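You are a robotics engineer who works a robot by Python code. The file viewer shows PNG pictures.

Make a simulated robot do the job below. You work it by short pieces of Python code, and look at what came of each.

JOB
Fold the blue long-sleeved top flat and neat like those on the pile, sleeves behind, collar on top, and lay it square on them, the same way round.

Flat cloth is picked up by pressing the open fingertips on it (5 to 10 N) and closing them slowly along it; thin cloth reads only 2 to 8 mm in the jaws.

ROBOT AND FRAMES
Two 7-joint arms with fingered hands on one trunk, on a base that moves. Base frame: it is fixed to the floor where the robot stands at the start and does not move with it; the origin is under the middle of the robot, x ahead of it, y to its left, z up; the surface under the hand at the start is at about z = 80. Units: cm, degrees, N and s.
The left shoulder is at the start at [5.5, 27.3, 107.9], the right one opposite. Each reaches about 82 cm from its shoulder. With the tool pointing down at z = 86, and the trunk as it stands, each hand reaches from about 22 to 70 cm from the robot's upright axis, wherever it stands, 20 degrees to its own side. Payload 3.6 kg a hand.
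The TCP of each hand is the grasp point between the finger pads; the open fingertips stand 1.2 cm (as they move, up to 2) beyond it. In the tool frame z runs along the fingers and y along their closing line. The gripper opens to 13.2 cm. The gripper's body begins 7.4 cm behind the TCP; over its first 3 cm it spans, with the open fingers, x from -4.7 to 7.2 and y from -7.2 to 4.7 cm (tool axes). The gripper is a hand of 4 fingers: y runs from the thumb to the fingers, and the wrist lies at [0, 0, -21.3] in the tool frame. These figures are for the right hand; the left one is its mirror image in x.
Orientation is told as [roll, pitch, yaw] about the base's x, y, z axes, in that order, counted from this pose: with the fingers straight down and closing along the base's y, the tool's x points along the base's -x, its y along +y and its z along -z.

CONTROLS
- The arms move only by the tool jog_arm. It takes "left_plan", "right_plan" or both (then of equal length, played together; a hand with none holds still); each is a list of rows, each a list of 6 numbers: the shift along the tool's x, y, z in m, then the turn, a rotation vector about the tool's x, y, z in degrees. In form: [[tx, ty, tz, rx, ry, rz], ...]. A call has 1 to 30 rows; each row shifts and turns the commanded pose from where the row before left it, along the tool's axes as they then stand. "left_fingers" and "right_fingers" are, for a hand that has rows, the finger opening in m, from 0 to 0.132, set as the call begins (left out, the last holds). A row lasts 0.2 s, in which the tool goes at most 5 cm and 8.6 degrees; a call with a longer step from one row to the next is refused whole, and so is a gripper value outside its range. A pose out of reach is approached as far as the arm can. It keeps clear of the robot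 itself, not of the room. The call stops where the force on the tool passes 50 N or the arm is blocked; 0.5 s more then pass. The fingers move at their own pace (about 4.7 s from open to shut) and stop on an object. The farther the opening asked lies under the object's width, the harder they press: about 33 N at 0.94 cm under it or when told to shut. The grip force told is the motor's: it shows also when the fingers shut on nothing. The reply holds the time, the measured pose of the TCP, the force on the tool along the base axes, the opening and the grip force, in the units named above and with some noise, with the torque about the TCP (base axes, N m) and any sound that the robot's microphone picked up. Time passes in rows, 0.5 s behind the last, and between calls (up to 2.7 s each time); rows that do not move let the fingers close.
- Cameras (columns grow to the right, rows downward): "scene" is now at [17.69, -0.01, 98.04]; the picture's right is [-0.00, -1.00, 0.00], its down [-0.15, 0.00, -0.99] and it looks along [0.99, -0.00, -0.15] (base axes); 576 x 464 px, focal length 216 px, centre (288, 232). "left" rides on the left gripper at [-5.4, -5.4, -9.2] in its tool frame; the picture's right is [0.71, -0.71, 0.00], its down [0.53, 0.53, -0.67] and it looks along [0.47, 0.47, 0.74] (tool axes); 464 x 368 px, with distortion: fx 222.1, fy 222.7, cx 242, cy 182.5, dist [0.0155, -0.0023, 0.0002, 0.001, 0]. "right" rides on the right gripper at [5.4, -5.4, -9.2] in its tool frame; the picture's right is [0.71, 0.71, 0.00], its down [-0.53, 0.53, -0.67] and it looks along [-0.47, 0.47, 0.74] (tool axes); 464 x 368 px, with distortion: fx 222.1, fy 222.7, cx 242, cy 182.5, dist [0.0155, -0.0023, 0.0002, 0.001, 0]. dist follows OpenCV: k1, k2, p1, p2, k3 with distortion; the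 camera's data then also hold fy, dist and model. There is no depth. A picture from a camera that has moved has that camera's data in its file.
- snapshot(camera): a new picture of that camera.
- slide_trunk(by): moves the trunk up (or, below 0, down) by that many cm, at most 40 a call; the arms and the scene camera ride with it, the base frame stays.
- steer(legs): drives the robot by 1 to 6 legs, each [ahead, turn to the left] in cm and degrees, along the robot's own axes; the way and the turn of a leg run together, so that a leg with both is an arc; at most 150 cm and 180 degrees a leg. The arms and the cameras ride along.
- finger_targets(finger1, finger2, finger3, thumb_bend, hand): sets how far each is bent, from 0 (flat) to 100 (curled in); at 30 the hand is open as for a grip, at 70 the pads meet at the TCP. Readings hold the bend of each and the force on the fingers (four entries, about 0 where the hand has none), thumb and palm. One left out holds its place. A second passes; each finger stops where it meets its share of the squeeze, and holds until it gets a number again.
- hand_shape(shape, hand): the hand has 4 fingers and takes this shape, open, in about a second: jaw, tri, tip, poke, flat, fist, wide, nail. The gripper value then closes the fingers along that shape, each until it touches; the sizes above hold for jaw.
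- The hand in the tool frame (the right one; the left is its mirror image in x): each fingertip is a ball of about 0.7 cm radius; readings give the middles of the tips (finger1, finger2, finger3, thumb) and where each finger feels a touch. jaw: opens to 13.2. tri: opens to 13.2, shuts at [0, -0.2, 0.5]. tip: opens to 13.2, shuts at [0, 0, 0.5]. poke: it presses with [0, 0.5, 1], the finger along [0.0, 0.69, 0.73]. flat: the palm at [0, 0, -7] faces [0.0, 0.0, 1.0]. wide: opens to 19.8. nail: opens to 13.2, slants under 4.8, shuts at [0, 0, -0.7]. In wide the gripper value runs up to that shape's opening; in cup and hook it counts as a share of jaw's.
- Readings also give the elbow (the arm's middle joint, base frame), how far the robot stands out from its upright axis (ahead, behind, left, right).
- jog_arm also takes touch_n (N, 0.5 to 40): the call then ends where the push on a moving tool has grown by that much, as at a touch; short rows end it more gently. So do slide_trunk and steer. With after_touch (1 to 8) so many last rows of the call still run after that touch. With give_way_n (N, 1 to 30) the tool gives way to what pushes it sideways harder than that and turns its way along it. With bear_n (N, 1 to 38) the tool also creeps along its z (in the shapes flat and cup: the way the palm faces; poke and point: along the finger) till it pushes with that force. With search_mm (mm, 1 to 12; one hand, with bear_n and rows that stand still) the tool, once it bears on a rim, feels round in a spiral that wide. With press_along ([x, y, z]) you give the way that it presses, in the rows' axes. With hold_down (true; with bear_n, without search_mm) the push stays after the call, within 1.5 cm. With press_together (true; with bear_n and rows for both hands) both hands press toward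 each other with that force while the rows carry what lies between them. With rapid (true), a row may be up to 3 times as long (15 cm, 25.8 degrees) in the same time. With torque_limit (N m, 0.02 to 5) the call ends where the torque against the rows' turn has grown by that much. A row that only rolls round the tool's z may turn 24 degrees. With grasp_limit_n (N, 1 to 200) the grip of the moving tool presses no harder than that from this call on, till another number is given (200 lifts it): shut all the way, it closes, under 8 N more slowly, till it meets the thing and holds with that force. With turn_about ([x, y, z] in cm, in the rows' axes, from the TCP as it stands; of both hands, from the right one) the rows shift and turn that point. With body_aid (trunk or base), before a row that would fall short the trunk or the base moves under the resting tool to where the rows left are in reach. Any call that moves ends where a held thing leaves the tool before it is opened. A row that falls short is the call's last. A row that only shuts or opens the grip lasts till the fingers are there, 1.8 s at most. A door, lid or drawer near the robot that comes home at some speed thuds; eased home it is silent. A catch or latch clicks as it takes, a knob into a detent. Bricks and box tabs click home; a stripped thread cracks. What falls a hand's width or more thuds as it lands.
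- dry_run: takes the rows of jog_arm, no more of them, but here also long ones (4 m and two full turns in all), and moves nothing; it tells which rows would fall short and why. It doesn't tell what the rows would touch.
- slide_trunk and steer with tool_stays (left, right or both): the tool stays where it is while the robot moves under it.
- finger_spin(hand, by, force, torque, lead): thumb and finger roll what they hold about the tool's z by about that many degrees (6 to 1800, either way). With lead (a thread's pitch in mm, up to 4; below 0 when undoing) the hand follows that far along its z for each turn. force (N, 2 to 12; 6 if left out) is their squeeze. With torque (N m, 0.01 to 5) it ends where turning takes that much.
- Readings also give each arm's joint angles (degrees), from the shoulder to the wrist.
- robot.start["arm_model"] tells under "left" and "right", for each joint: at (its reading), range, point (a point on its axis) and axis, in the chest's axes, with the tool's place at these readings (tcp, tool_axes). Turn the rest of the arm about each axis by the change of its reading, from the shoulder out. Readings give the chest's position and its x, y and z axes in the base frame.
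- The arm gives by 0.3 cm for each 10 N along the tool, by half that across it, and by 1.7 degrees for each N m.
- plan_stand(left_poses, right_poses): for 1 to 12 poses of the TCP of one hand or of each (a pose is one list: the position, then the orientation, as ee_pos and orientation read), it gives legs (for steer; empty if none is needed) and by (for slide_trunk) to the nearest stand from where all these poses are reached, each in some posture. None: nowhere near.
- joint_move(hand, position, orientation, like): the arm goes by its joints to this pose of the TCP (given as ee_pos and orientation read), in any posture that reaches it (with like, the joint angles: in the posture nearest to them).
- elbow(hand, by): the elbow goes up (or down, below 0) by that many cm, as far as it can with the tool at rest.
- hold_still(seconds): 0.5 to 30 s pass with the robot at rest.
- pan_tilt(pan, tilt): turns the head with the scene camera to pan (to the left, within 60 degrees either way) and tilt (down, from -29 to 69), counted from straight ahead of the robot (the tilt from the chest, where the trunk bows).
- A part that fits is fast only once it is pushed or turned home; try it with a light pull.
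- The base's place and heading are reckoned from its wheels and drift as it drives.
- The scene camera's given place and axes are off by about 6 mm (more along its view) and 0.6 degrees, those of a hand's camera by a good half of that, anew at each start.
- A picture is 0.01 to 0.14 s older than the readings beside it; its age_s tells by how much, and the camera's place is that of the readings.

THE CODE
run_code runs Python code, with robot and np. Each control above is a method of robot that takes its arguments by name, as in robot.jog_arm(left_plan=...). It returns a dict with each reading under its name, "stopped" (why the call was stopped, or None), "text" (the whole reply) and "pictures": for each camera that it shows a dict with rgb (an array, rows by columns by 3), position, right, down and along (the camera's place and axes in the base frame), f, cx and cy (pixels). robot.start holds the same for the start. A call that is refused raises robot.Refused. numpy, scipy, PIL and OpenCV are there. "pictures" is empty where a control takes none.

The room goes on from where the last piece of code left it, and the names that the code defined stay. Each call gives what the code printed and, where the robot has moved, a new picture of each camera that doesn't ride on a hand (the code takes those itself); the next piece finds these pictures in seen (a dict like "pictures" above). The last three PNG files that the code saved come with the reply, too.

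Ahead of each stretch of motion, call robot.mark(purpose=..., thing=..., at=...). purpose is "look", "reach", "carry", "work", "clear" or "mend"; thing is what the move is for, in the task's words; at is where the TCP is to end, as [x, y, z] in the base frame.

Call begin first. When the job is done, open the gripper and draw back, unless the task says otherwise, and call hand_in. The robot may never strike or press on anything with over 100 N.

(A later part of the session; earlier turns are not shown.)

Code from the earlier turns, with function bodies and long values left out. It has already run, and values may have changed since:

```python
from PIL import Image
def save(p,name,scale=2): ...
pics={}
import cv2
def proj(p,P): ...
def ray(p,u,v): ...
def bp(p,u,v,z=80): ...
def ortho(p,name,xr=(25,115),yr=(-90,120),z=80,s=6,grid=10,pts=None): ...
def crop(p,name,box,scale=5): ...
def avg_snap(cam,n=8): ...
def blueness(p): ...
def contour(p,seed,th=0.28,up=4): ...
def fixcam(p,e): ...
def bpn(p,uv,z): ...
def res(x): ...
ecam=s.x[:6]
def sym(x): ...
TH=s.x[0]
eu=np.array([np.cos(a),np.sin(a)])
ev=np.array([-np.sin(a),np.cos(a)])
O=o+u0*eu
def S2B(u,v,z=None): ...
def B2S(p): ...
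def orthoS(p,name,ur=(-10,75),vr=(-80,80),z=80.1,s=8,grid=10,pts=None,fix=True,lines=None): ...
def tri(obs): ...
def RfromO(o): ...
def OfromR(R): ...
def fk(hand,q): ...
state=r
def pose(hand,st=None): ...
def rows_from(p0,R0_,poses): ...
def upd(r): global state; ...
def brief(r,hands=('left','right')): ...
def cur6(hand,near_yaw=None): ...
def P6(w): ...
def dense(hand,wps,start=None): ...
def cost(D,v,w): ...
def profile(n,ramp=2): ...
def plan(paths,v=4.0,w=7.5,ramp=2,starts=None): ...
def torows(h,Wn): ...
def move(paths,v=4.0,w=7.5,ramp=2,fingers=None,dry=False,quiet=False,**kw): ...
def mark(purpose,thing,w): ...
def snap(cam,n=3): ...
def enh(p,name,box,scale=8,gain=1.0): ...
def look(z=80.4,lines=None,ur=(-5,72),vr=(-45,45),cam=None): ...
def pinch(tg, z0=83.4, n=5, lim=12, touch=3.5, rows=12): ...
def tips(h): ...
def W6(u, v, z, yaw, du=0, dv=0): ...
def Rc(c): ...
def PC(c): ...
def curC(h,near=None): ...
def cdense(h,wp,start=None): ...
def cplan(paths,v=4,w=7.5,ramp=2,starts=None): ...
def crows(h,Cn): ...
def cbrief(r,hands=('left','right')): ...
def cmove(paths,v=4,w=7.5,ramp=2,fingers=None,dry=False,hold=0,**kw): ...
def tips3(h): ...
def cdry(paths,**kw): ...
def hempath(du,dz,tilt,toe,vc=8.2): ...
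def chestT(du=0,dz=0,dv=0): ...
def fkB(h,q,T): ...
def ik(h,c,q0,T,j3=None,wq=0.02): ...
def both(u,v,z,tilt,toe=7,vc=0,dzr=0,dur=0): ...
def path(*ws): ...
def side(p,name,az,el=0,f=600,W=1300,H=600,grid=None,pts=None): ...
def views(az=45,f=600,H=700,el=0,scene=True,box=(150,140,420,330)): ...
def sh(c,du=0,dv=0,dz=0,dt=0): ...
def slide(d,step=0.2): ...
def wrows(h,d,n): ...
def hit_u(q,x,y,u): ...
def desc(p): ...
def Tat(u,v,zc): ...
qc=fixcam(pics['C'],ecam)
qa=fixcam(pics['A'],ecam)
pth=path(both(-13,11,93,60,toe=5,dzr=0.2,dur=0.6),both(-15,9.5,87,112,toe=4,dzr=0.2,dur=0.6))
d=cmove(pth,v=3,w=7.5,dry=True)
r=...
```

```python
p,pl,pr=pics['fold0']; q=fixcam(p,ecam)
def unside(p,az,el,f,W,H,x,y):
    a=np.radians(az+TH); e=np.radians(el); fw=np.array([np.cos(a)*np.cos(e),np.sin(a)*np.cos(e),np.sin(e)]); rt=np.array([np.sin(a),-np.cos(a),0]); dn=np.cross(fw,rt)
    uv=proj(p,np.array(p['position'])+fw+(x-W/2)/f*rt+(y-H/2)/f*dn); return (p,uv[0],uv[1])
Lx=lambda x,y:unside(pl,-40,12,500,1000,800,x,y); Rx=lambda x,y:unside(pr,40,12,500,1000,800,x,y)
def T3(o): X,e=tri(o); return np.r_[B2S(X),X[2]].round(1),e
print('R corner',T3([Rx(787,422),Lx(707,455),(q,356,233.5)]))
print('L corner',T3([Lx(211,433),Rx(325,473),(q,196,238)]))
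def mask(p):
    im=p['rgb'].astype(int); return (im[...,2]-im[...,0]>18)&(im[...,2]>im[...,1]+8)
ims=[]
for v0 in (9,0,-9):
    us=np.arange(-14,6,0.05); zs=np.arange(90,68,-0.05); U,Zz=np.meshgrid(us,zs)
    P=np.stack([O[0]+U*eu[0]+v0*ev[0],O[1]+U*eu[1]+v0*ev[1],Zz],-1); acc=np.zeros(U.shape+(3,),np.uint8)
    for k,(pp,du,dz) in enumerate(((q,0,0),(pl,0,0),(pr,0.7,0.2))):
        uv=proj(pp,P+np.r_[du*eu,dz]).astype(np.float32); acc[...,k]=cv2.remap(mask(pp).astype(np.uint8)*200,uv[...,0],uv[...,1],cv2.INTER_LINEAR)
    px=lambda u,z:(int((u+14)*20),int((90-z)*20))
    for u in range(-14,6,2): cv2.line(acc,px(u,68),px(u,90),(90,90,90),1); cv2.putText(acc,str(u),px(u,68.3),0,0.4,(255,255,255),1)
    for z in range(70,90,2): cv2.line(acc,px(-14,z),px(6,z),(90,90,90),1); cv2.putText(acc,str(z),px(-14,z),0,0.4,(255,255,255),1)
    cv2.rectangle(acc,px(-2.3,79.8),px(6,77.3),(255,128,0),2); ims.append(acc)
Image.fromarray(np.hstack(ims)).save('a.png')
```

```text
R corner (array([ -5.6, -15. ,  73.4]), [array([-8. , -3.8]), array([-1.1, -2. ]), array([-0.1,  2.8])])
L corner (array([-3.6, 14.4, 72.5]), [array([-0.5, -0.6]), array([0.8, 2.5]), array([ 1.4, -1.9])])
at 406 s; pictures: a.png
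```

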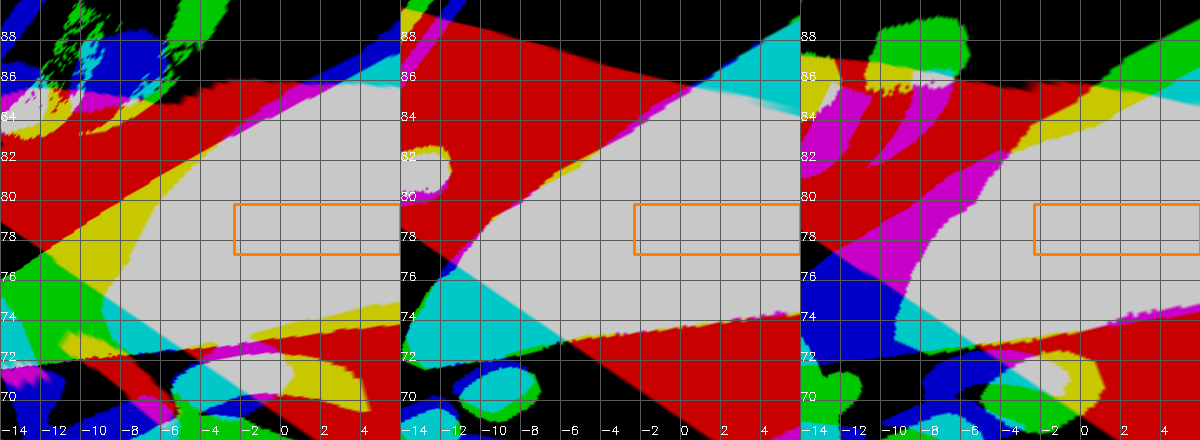

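```python
def rear(ur,zr,tilt,r=5.15,v=8.7,vc=0,toe=2):
    t=np.radians(tilt); a=np.array([np.sin(t),-np.cos(t)]); n=np.array([np.cos(t),np.sin(t)])
    c=np.array([ur,zr])+r*n-0.5*a
    return both(c[0],v,c[1],tilt,toe=toe,vc=vc,dzr=0.2,dur=0.7)
mark('reach','hanging fold of the blue top',[-4.6,0,78.3])
pth=path(rear(-9,71.0,118,v=9),rear(-4.8,71.2,122),rear(-2.2,72.0,121),rear(-1.8,74.0,116))
print(pth['left'])
d=cmove(pth,v=1.5,w=4,dry=True)
if 'every row is in reach' in d['text']:
    r=cmove(pth,v=1.2,w=4,fingers={'left':13.2,'right':13.2})
    pl,pr=views(az=45,el=15,f=450,H=800,box=(160,130,400,330)); print(tips3('left'),tips3('right'))
```

```text
[[np.float64(-11.859252344776802), 9, np.float64(75.31244432183053), 118, -2, 0, 135], [np.float64(-7.953108258879217), 8.7, np.float64(75.302488063089), 122, -2, 0, 135], [np.float64(-5.281029736137836), 8.7, np.float64(76.15689256116086), 121, -2, 0, 135], [np.float64(-4.507008429113333), 8.7, np.float64(78.40960376504617), 116, -2, 0, 135]]
11 rows: every row is in reach
left fingertips at the last pose, as now bent (base frame): [[35.8, 10.5, 75.3], [36.1, 3.2, 75.3], [32.9, 3.0, 81.9], [32.6, 10.4, 81.9]]
right fingertips at the last pose, as now bent (base frame): [[38.1, -14.1, 75.6], [37.4, -6.7, 75.6], [34.1, -7.1, 82.2], [34.9, -14.3, 82.1]]
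t 408.7 stopped: None axis [-55.2  -3.6] hd 0.2 chest z 105.09
  left [-4.5, 8.7, 78.3, 116.2, -2.0, 0.2, 134.8] F [2.5, 0.8, 1.1] w 13.05 gf 0.0 ff [0.1, 0.1, 0.1, 0.0, 0.1, 0.0] elb [-38.  33.] 77.5 q [24.9, 20.9, -60.8, 86.3, -96.3, -68.5, -19.3]
  right [-3.8, -8.7, 78.6, 116.2, 2.0, 0.1, 44.7] F [-2.2, 0.8, -3.3] w 13.12 gf 0.1 ff [0.1, 0.0, 0.0, 0.1, 0.0, 0.1] elb [-33. -35.] 79.11 q [35.6, 14.5, -72.0, 78.3, -86.9, -78.4, -21.6]
[[-1.6 13.8 73.9]
 [-1.9  3.5 74. ]
 [-6.5  3.6 83.2]
 [-6.2 13.9 83.2]] [[ -0.9 -13.8  74.2]
 [ -1.4  -3.5  74.2]
 [ -5.9  -3.7  83.5]
 [ -5.3 -13.9  83.3]]
at 409 s; pictures: scene, l.png, r.png, s.png
```

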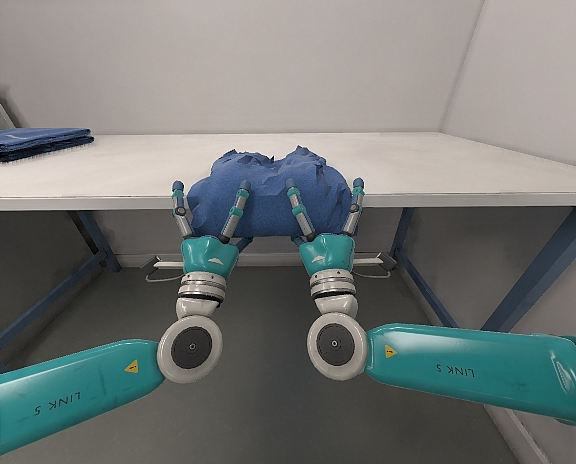

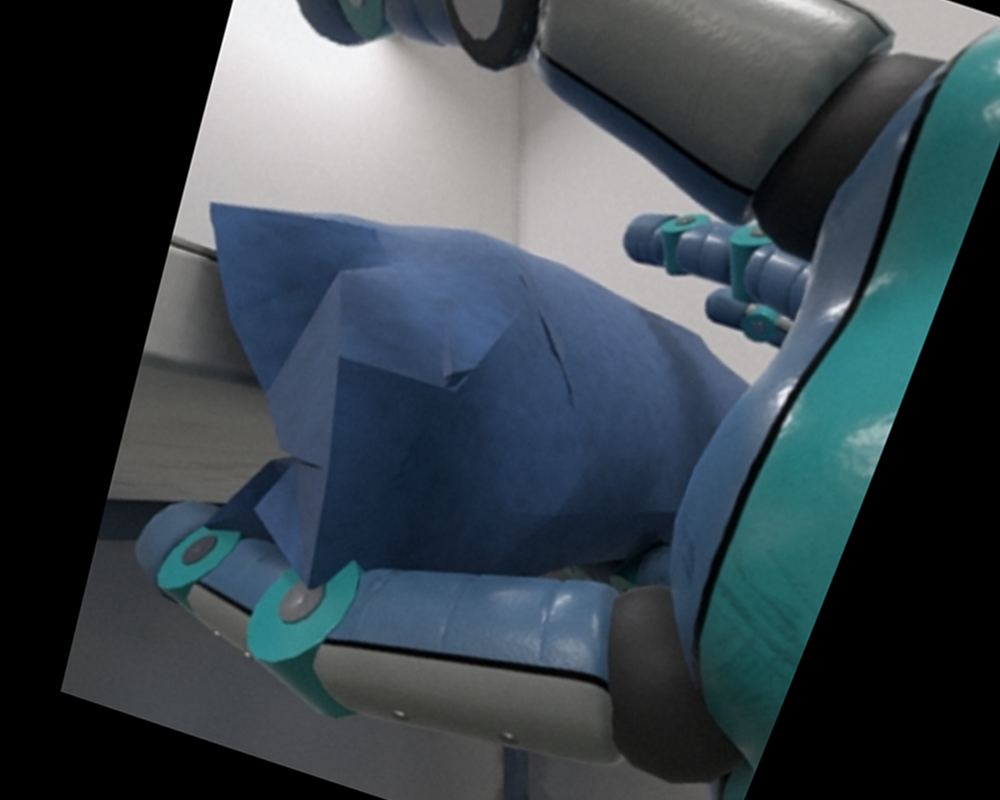

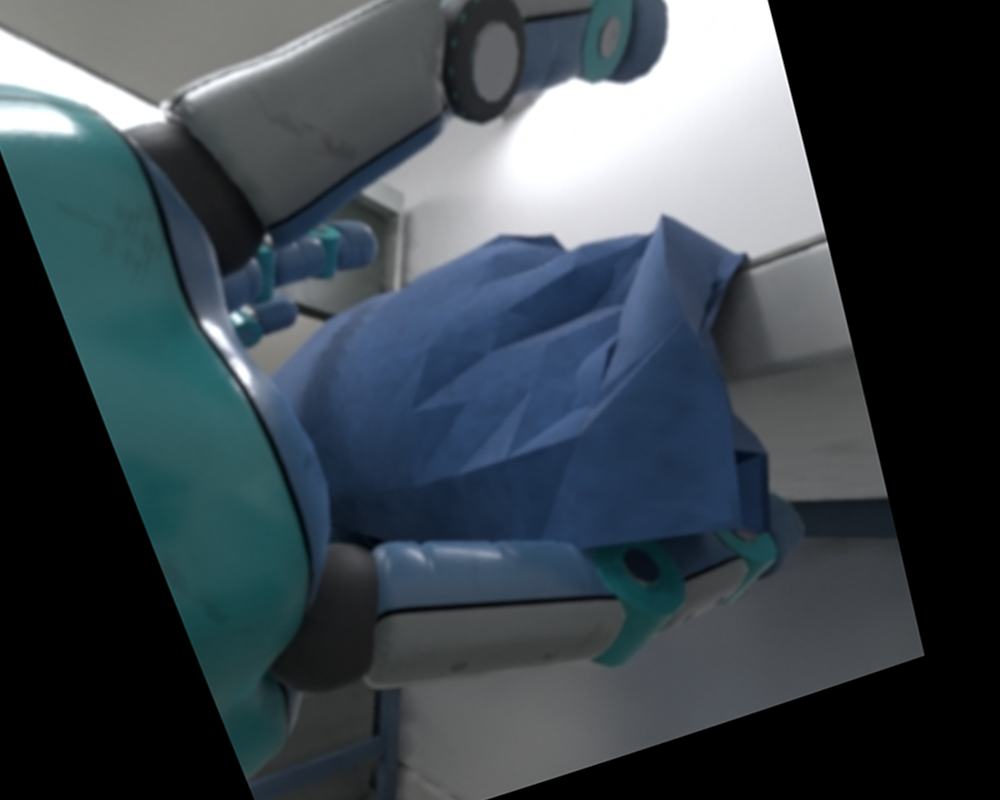

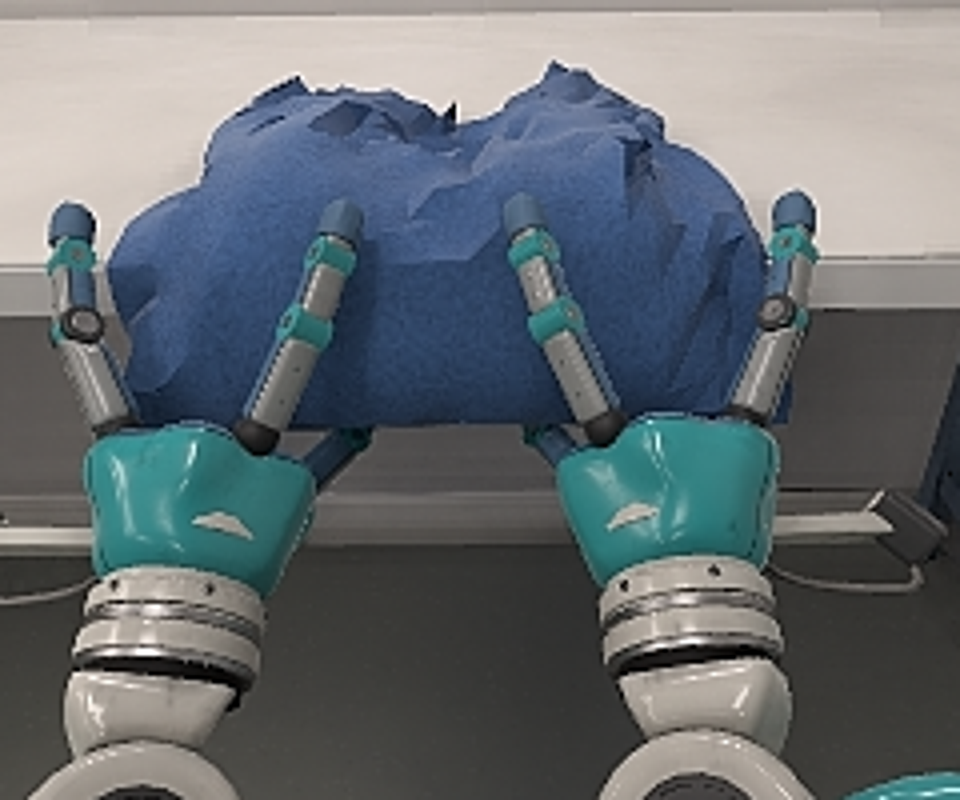

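```python
pth=path(both(-4.55,8.7,78.5,116,toe=2,dzr=0.2,dur=0.7),both(-5.3,8.7,79.9,111,toe=2,dzr=0.2,dur=0.7))
r=cmove(pth,v=0.17,w=1,ramp=2,fingers={'left':5.5,'right':5.5},hold=2,grasp_limit_n=15)
pl,pr=views(az=45,el=12,f=450,H=800,box=(160,130,400,330)); print(tips3('left'),tips3('right'))
```

```text
t 412.8 stopped: None axis [-55.2  -3.6] hd 0.2 chest z 105.09
  left [-5.2, 8.8, 79.9, 110.8, -2.0, -0.2, 135.1] F [2.8, 0.4, 1.2] w 5.45 gf 0.1 ff [0.0, 0.0, 0.1, 0.0, 0.0, 0.0] elb [-40.  34.] 77.4 q [22.4, 23.1, -58.6, 96.5, -88.9, -63.9, -28.8]
  right [-4.6, -8.7, 80.2, 111.3, 2.0, -0.2, 45.0] F [-1.5, 0.4, -3.1] w 5.45 gf 0.1 ff [0.1, 0.0, 0.0, 0.0, 0.0, 0.0] elb [-34. -36.] 79.0 q [34.0, 16.7, -70.1, 88.4, -81.4, -75.9, -30.7]
[[-3.7 11.1 77.8]
 [-4.   6.3 77.8]
 [-5.7  6.3 82.4]
 [-5.5 11.2 82.3]] [[ -3.2 -11.   78.1]
 [ -3.4  -6.1  78.2]
 [ -5.1  -6.3  82.6]
 [ -5.  -11.1  82.6]]
at 415 s; pictures: scene, l.png, r.png, s.png
```

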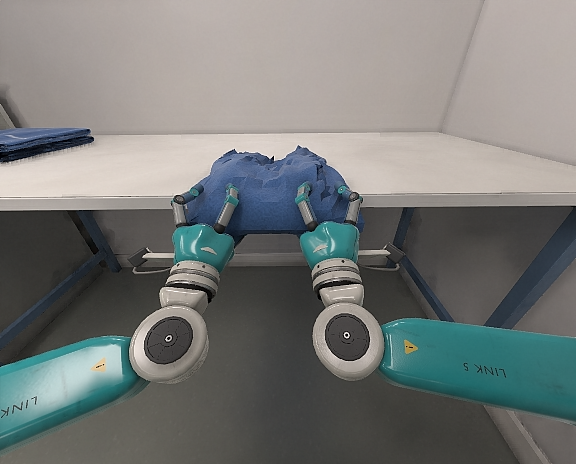

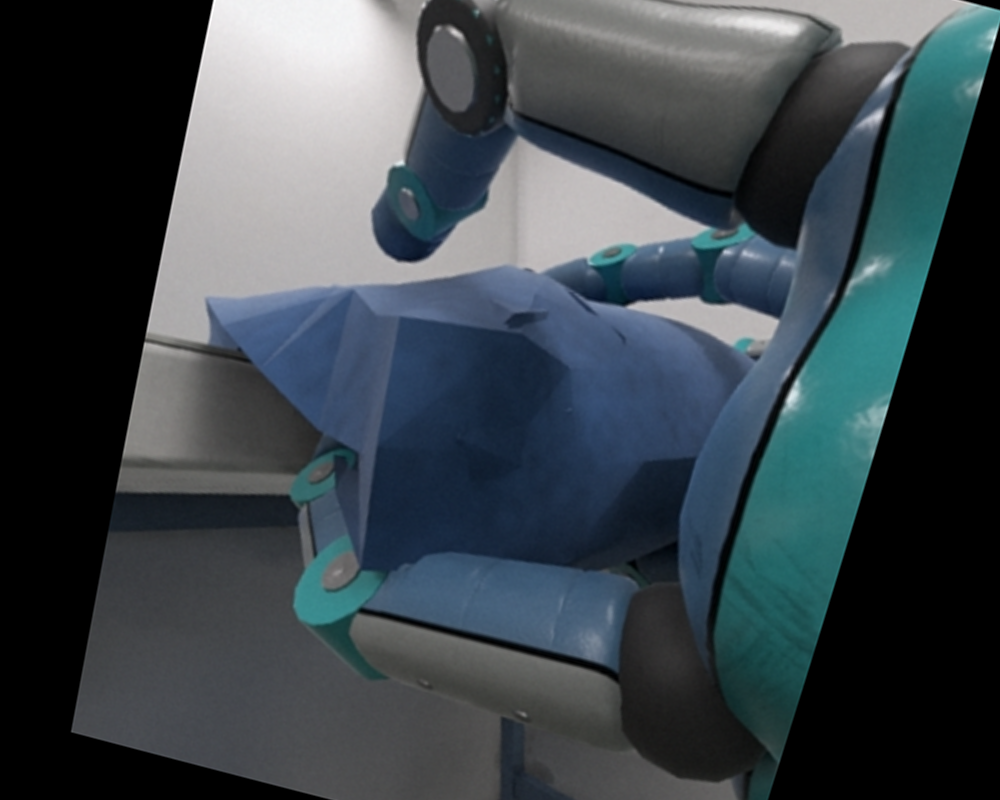

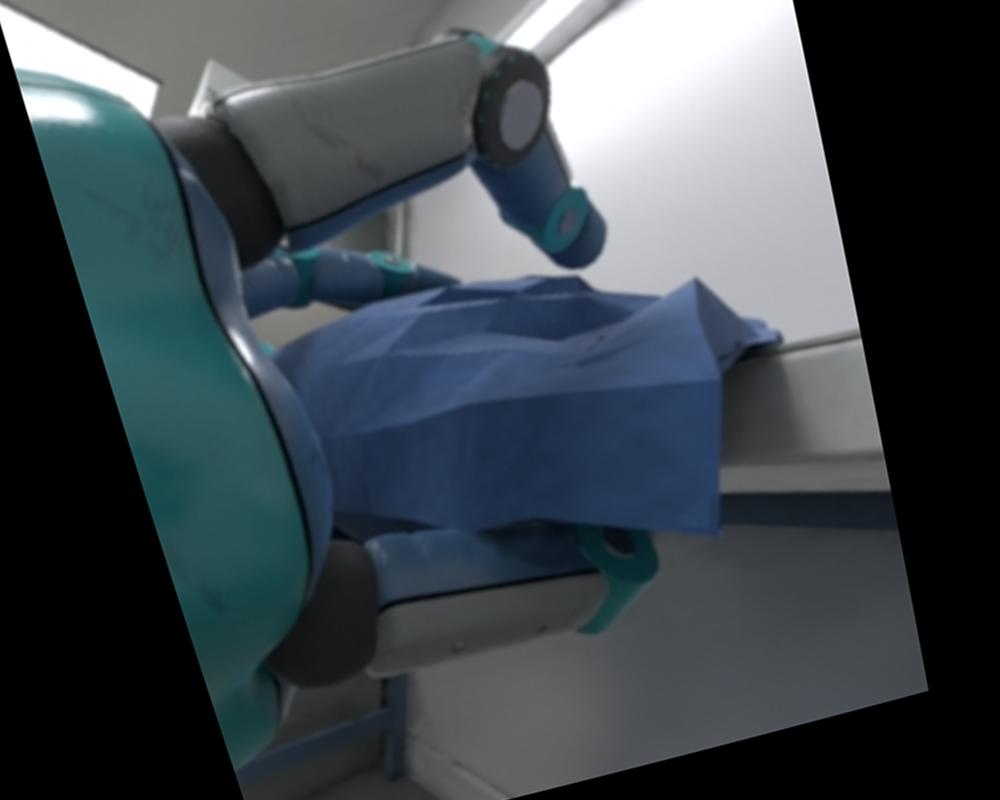

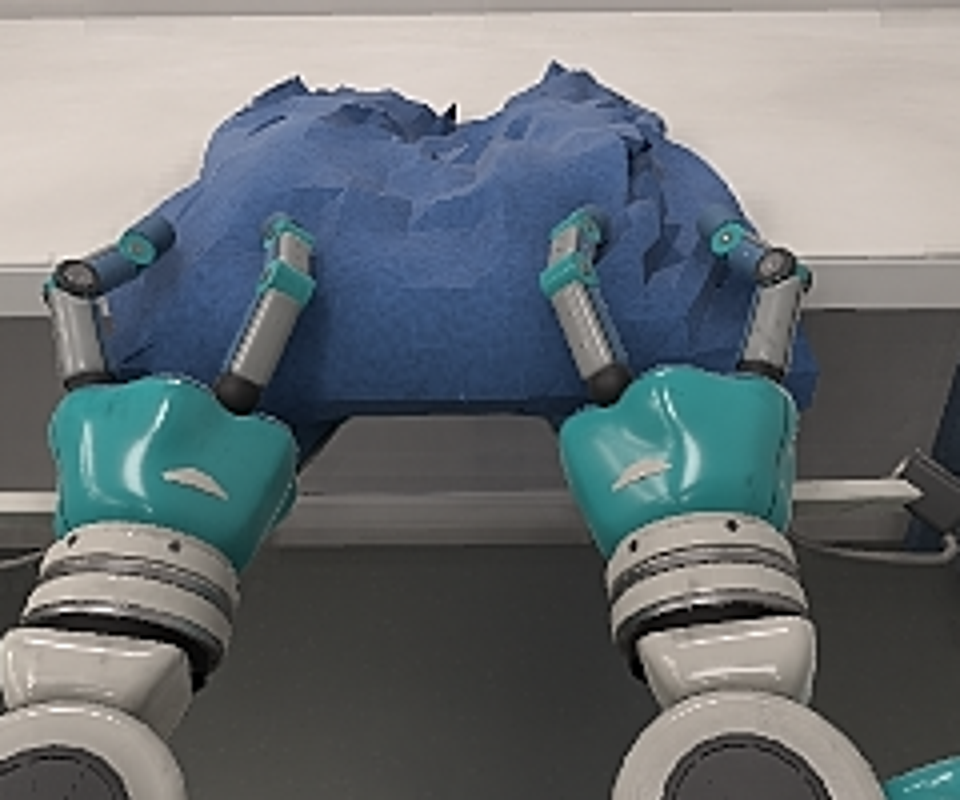

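```python
r=cmove(path(both(-5.2,8.7,80.6,103,toe=2,dzr=0.2,dur=0.7)),v=0.2,w=1.3,ramp=1,fingers={'left':0,'right':0},hold=6,grasp_limit_n=15)
print(state['left_fingertips'],state['right_fingertips'])
mark('carry','folded blue top',[-6,0,103])
r=cmove(path(both(-5.4,8.6,85,92,toe=2,dzr=0.2,dur=0.7),both(-4.0,8.6,92,75,toe=3,dzr=0.2,dur=0.7)),v=1.5,w=4)
pl,pr=views(az=45,el=-20,f=380,H=900,box=(120,80,460,330))
```

```text
t 420.4 stopped: None axis [-55.2  -3.6] hd 0.2 chest z 105.11
  left [-5.2, 8.7, 80.6, 102.8, -2.0, 0.0, 135.0] F [3.4, -2.1, 0.8] w 1.05 gf 15.0 ff [0.1, 0.0, 0.0, 0.1, 0.0, 0.0] elb [-40.  35.] 77.4 q [21.4, 23.8, -56.6, 104.5, -76.4, -61.6, -40.9]
  right [-4.5, -8.6, 80.8, 102.8, 2.0, 0.1, 45.1] F [-1.7, 2.7, -2.3] w 0.95 gf 14.6 ff [0.0, 0.0, 0.1, 0.0, 0.0, 0.0] elb [-34. -37.] 79.1 q [33.7, 18.3, -68.0, 96.7, -70.5, -73.9, -40.4]
[[-1.53, -0.02, 0.59], [0.0, 2.17, 0.51], [1.03, -0.02, 0.51], [0.0, -1.02, 0.57]] [[1.54, 0.01, 0.58], [-0.03, 1.9, 0.44], [-1.32, 0.04, 0.47], [-0.01, -1.0, 0.53]]
t 423.1 stopped: None axis [-55.2  -3.6] hd 0.2 chest z 105.11
  left [-4.0, 8.6, 92.0, 75.2, -3.0, -0.2, 135.0] F [2.1, -1.5, -0.8] w 1.05 gf 14.8 ff [0.0, 0.1, 0.0, 0.0, 0.0, 0.1] elb [-32.  32.] 80.8 q [35.5, 20.2, -39.5, 129.4, -20.0, -86.8, -87.3]
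  right [-3.3, -8.6, 92.2, 74.9, 3.0, -0.0, 45.1] F [0.0, 1.2, -1.7] w 0.97 gf 14.9 ff [0.0, 0.0, 0.0, 0.0, 0.0, 0.0] elb [-29. -34.] 82.71 q [43.9, 14.3, -46.8, 120.8, -23.2, -91.4, -81.6]
at 425 s; pictures: scene, l.png, r.png, s.png
```

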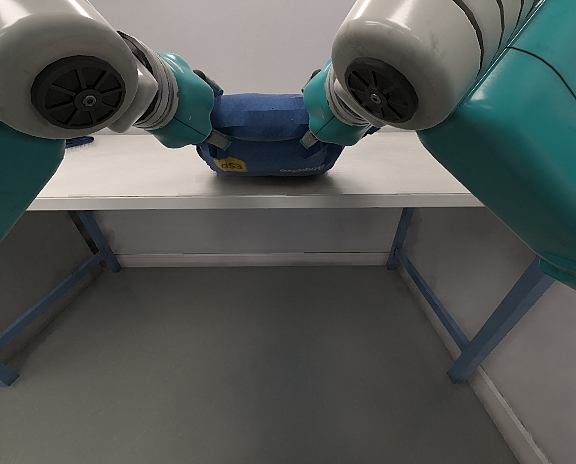

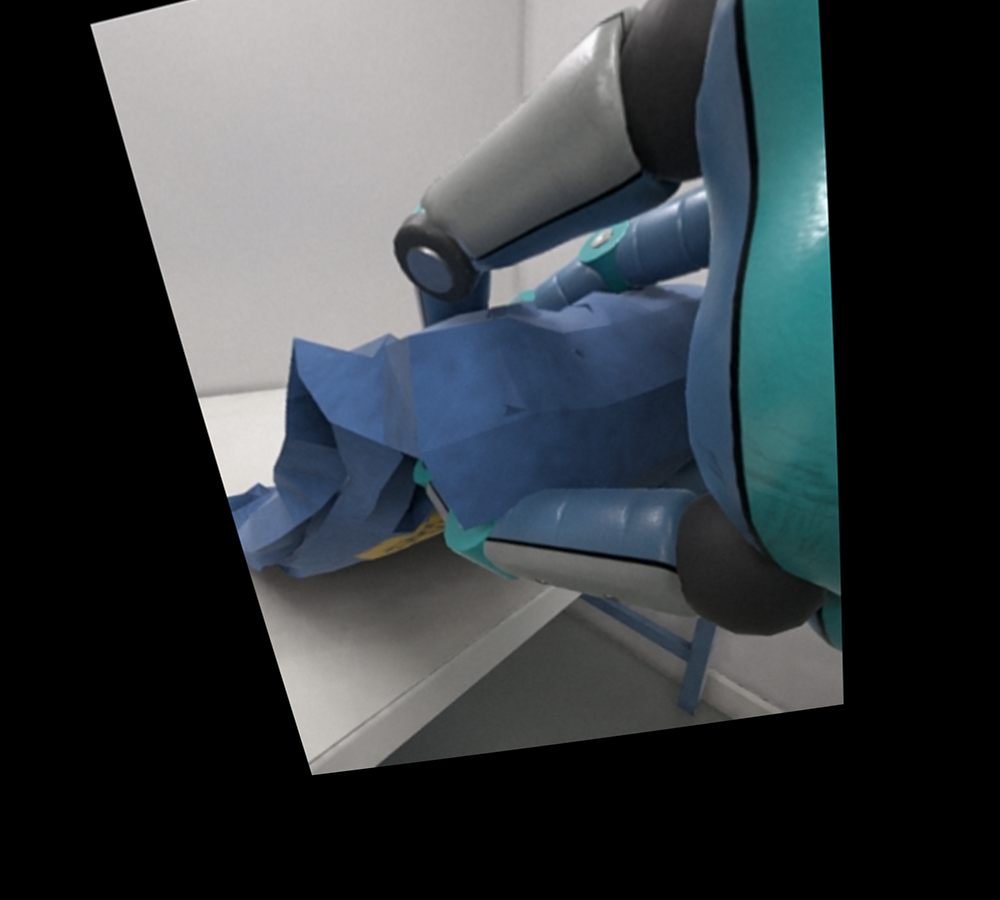

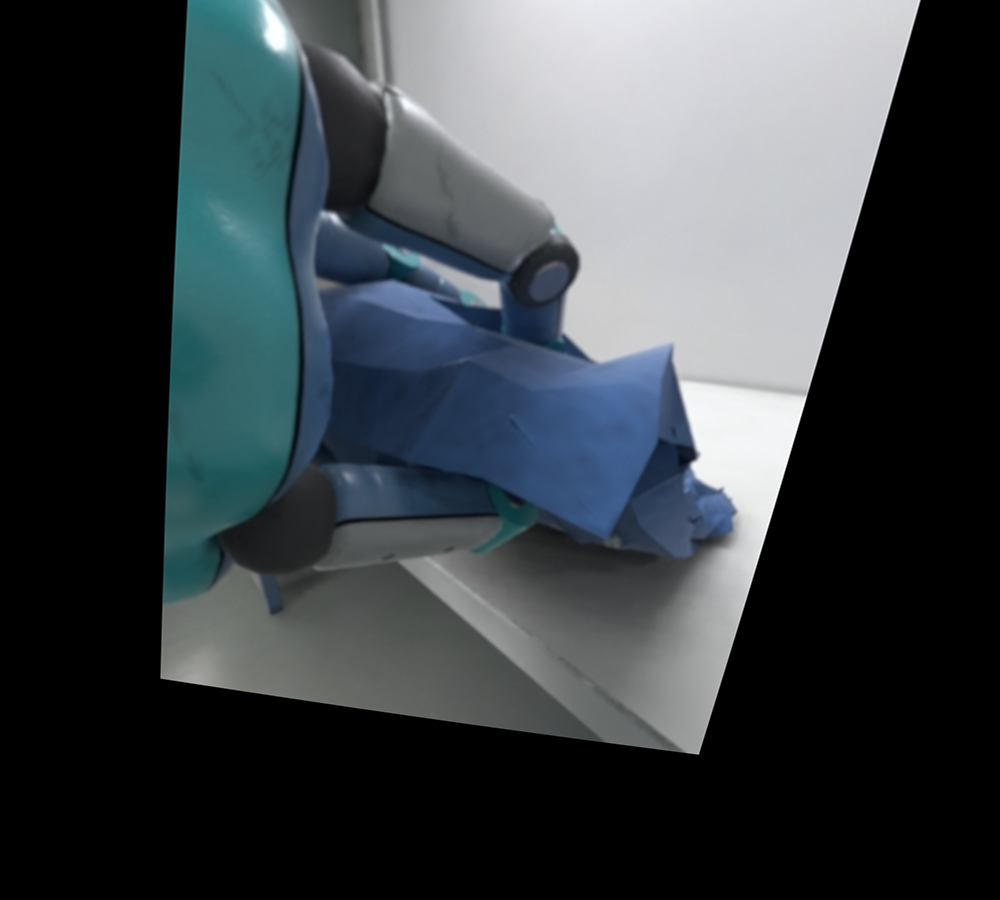

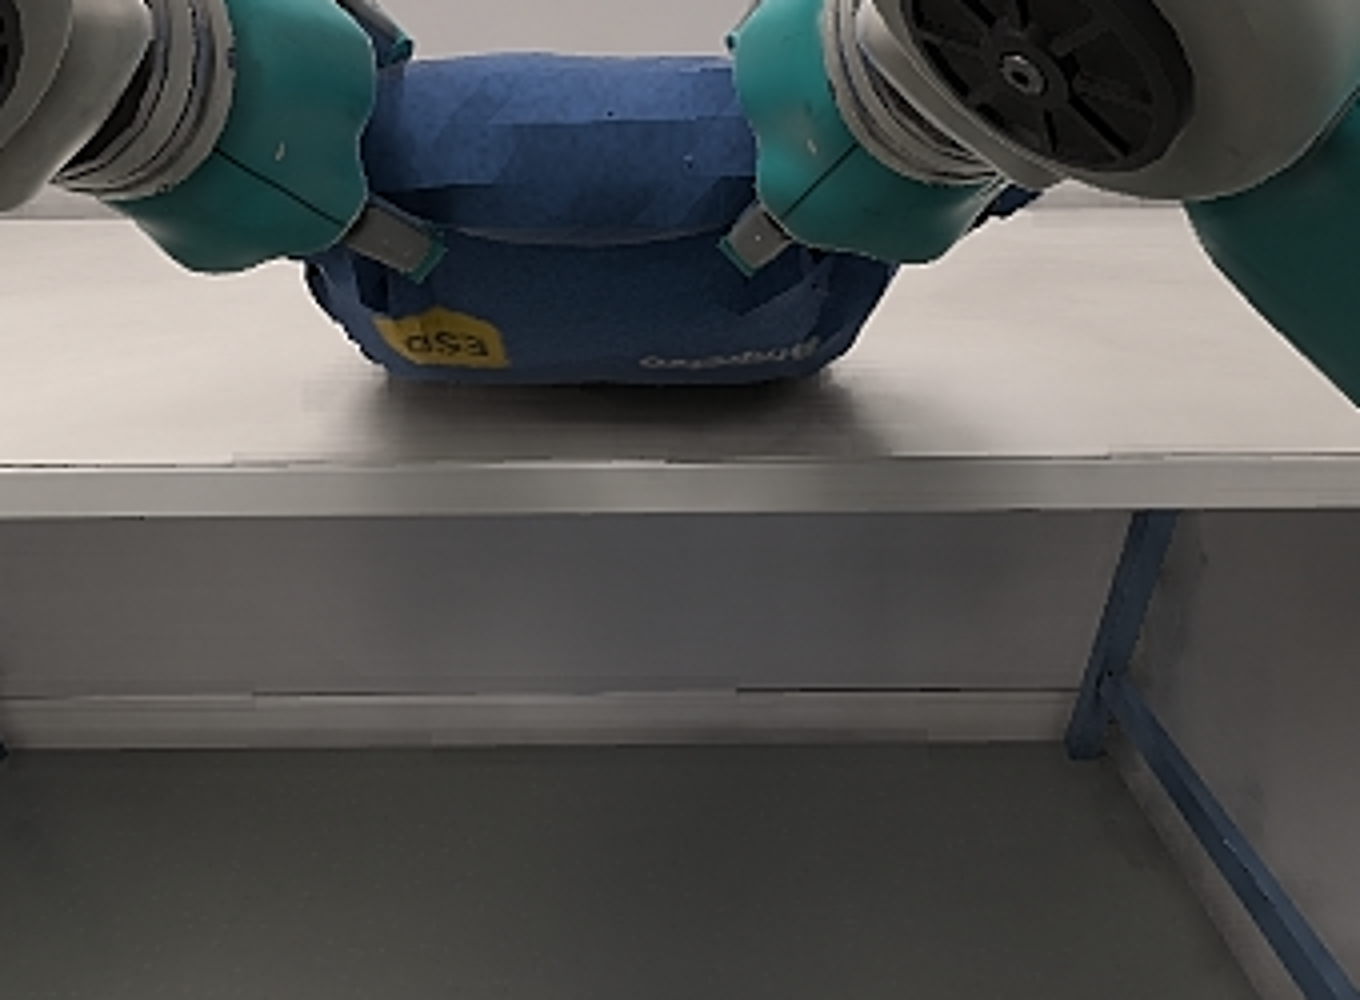

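```python
ims=[orthoS(pics[k],None,ur=(-170,30),vr=(-80,220),z=0,s=2,grid=50) for k in ('Hleft','C','L5','E')]
Image.fromarray(np.vstack([np.hstack(ims[:2]),np.hstack(ims[2:])])).save('a.png')
pth=path(both(1,8.3,97.5,60,toe=3,vc=0.5,dzr=0.2,dur=0.7),both(8,8.3,100,45,toe=3,vc=1.5,dzr=0.2,dur=0.7))
cmove(pth,v=2,w=4,dry=True)
for h,sg,y0 in (('right',-1,45),('left',1,135)):
    T=Tat(-17,79.5,105.1); q0=np.array([80,20,-75,80,70,-80,-60.])
    for c in ([44,8.3,100,45,3],[47,8.3,98,40,3],[48.5,8.3,88,30,3],[48.5,8.3,88,25,3],[48.5,8.3,88,20,3],[53,8.3,90,40,3]):
      for j3 in (-50,-80):
        cc=[c[0],86+sg*c[1],c[2],c[3],-sg*c[4],0,y0]; q0,e,el=ik(h,cc,q0,T,j3); print(h,c,q0.round(0),round(e,1),el.round(0))
```

```text
10 rows: every row is in reach
left fingertips at the last pose, as now bent (base frame): [[46.0, 9.8, 98.8], [45.6, 7.2, 98.6], [47.0, 8.1, 100.2], [47.1, 9.4, 100.1]]
right fingertips at the last pose, as now bent (base frame): [[47.9, -9.1, 99.0], [47.3, -6.7, 98.9], [49.0, -6.9, 100.5], [49.0, -8.5, 100.2]]
right [44, 8.3, 100, 45, 3] [ 87.  23. -50.  86.  40. -94. -71.] 0.0 [ 20.  51. 105.]
right [44, 8.3, 100, 45, 3] [106.  33. -80.  87.  62. -76. -56.] 0.0 [ 19.  50. 116.]
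right [47, 8.3, 98, 40, 3] [ 88.  21. -50.  74.  43. -90. -77.] 0.0 [ 20.  53. 105.]
right [47, 8.3, 98, 40, 3] [105.  29. -80.  74.  67. -73. -65.] 0.0 [ 19.  52. 114.]
right [48.5, 8.3, 88, 30, 3] [ 83.  14. -50.  59.  44. -84. -84.] 0.0 [ 19.  55. 101.]
right [48.5, 8.3, 88, 30, 3] [ 97.  21. -80.  60.  70. -69. -74.] 0.0 [ 20.  54. 108.]
right [48.5, 8.3, 88, 25, 3] [ 86.  12. -50.  52.  49. -85. -88.] 0.0 [ 20.  57. 103.]
right [48.5, 8.3, 88, 25, 3] [ 98.  18. -80.  52.  77. -71. -81.] 0.0 [ 20.  56. 109.]
right [48.5, 8.3, 88, 20, 3] [ 89.  10. -50.  42.  54. -85. -93.] 0.0 [ 19.  59. 104.]
right [48.5, 8.3, 88, 20, 3] [ 99.  15. -80.  42.  83. -74. -88.] 0.0 [ 20.  58. 109.]
right [53, 8.3, 90, 40, 3] [ 84.  13. -50.  53.  37. -74. -85.] 0.0 [ 19.  56. 102.]
right [53, 8.3, 90, 40, 3] [ 97.  19. -80.  53.  62. -63. -75.] 0.0 [ 20.  56. 108.]
left [44, 8.3, 100, 45, 3] [ 82.  44. -50. 100.  49. -89. -74.] 0.0 [ 17. 120. 106.]
left [44, 8.3, 100, 45, 3] [102.  53. -80. 101.  63. -71. -61.] 0.0 [ 16. 121. 116.]
left [47, 8.3, 98, 40, 3] [ 82.  40. -50.  88.  51. -87. -80.] 0.0 [ 18. 118. 105.]
left [47, 8.3, 98, 40, 3] [100.  48. -80.  89.  68. -69. -69.] 0.0 [ 17. 119. 114.]
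left [48.5, 8.3, 88, 30, 3] [ 76.  33. -50.  76.  51. -84. -87.] 0.0 [ 18. 115. 100.]
left [48.5, 8.3, 88, 30, 3] [ 92.  40. -80.  76.  71. -67. -78.] 0.0 [ 19. 116. 109.]
left [48.5, 8.3, 88, 25, 3] [ 78.  31. -50.  70.  55. -86. -91.] 0.0 [ 19. 114. 101.]
left [48.5, 8.3, 88, 25, 3] [ 93.  38. -80.  70.  77. -69. -83.] 0.0 [ 19. 115. 109.]
left [48.5, 8.3, 88, 20, 3] [ 81.  29. -50.  63.  59. -88. -94.] 0.0 [ 19. 113. 102.]
left [48.5, 8.3, 88, 20, 3] [ 94.  36. -80.  64.  83. -72. -89.] 0.0 [ 19. 114. 109.]
left [53, 8.3, 90, 40, 3] [ 77.  31. -50.  71.  43. -75. -89.] 0.0 [ 19. 114. 101.]
left [53, 8.3, 90, 40, 3] [ 92.  38. -80.  71.  62. -60. -77.] 0.0 [ 19. 115. 109.]
at 428 s; pictures: scene, a.png
```

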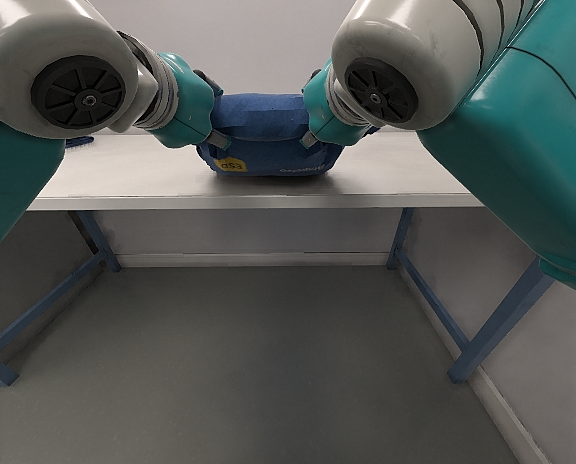

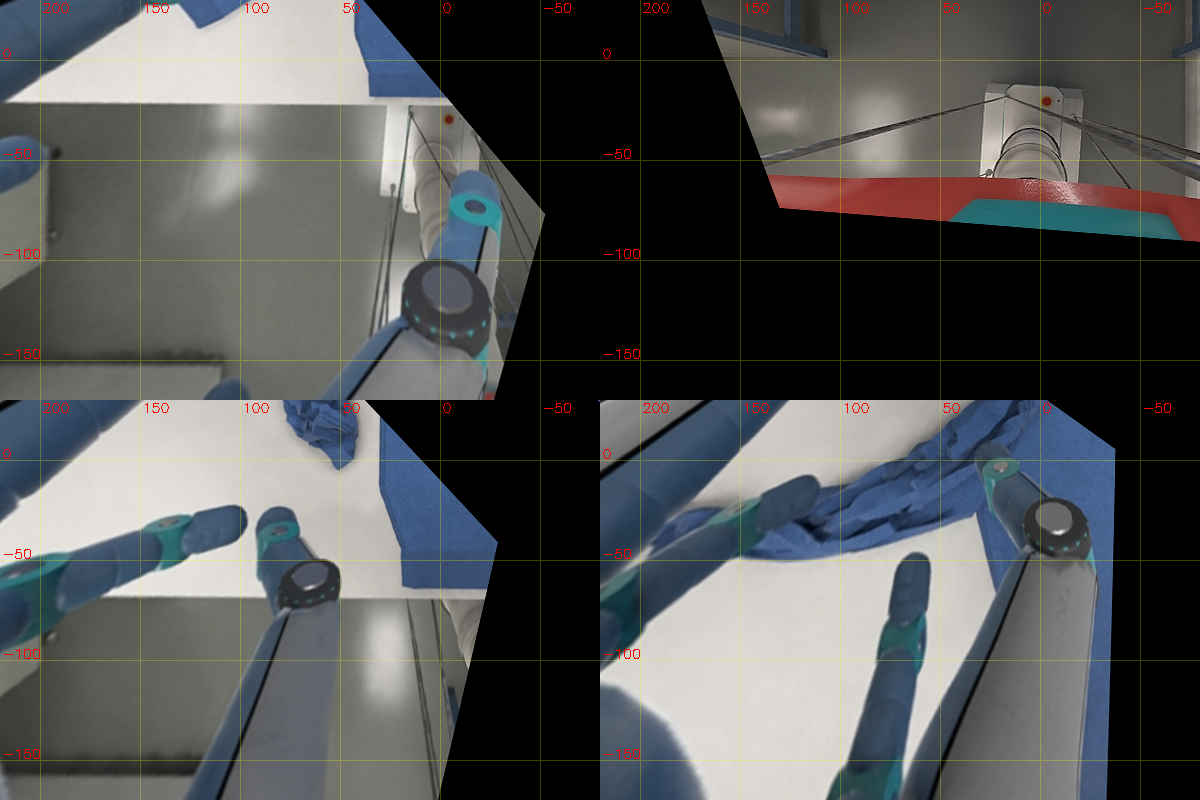

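```python
mark('carry','folded blue top',[-9,77,102])
pth=path(both(-3.0,8.3,97.5,64,toe=3,dzr=0.2,dur=0.7),both(-2.5,8.3,102.5,55,toe=3,dzr=0.2,dur=0.7))
d=cmove(pth,v=2,w=4,dry=True)
if 'every row is in reach' in d['text']:
    r=cmove(pth,v=1.6,w=4)
    r=upd(robot.steer(legs=[[-9,0]])); cbrief(r)
    pl,pr=views(az=60,el=-45,f=330,H=900,scene=False); p=snap('scene'); save(p,'s.png'); pics['hang']=(p,pl,pr)
```

```text
8 rows: every row is in reach
left fingertips at the last pose, as now bent (base frame): [[35.8, 7.5, 101.2], [35.5, 5.0, 101.0], [36.6, 5.9, 102.8], [36.7, 7.1, 102.7]]
right fingertips at the last pose, as now bent (base frame): [[37.7, -11.2, 101.4], [37.2, -8.9, 101.3], [38.5, -9.1, 103.1], [38.6, -10.7, 102.8]]
t 430.4 stopped: None axis [-55.2  -3.6] hd 0.2 chest z 105.1
  left [-2.5, 8.3, 102.5, 55.0, -3.0, 0.4, 135.3] F [1.2, -0.4, -1.3] w 1.02 gf 14.5 ff [0.1, 0.0, 0.1, 0.0, 0.0, 0.0] elb [-20.  33.] 99.21 q [72.0, 33.0, -37.1, 121.3, 29.8, -110.8, -71.5]
  right [-1.8, -8.4, 102.6, 54.9, 3.0, 0.1, 45.0] F [0.2, -0.1, -1.6] w 1.0 gf 15.2 ff [0.0, 0.0, 0.0, 0.0, 0.1, 0.0] elb [-25. -21.] 89.29 q [60.9, -7.7, -15.9, 111.8, -14.7, -114.8, -111.6]
t 432.1 stopped: None axis [-64.3  -3.2] hd 0.2 chest z 105.07
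  left [-11.3, 8.3, 102.5, 55.0, -3.0, 0.4, 135.3] F [1.5, -0.6, -1.7] w 1.05 gf 15.2 ff [0.0, 0.1, 0.0, 0.0, 0.0, 0.0] elb [-29.  33.] 99.09 q [72.0, 33.0, -37.1, 121.2, 29.7, -110.7, -71.6]
  right [-10.6, -8.4, 102.6, 55.0, 3.0, -0.0, 45.0] F [0.5, 0.1, -1.4] w 1.0 gf 15.1 ff [0.0, 0.0, 0.1, 0.0, 0.1, 0.0] elb [-34. -21.] 89.29 q [60.9, -7.5, -16.1, 111.8, -14.7, -114.7, -111.4]
at 434 s; pictures: scene, l.png, r.png, s.png
```

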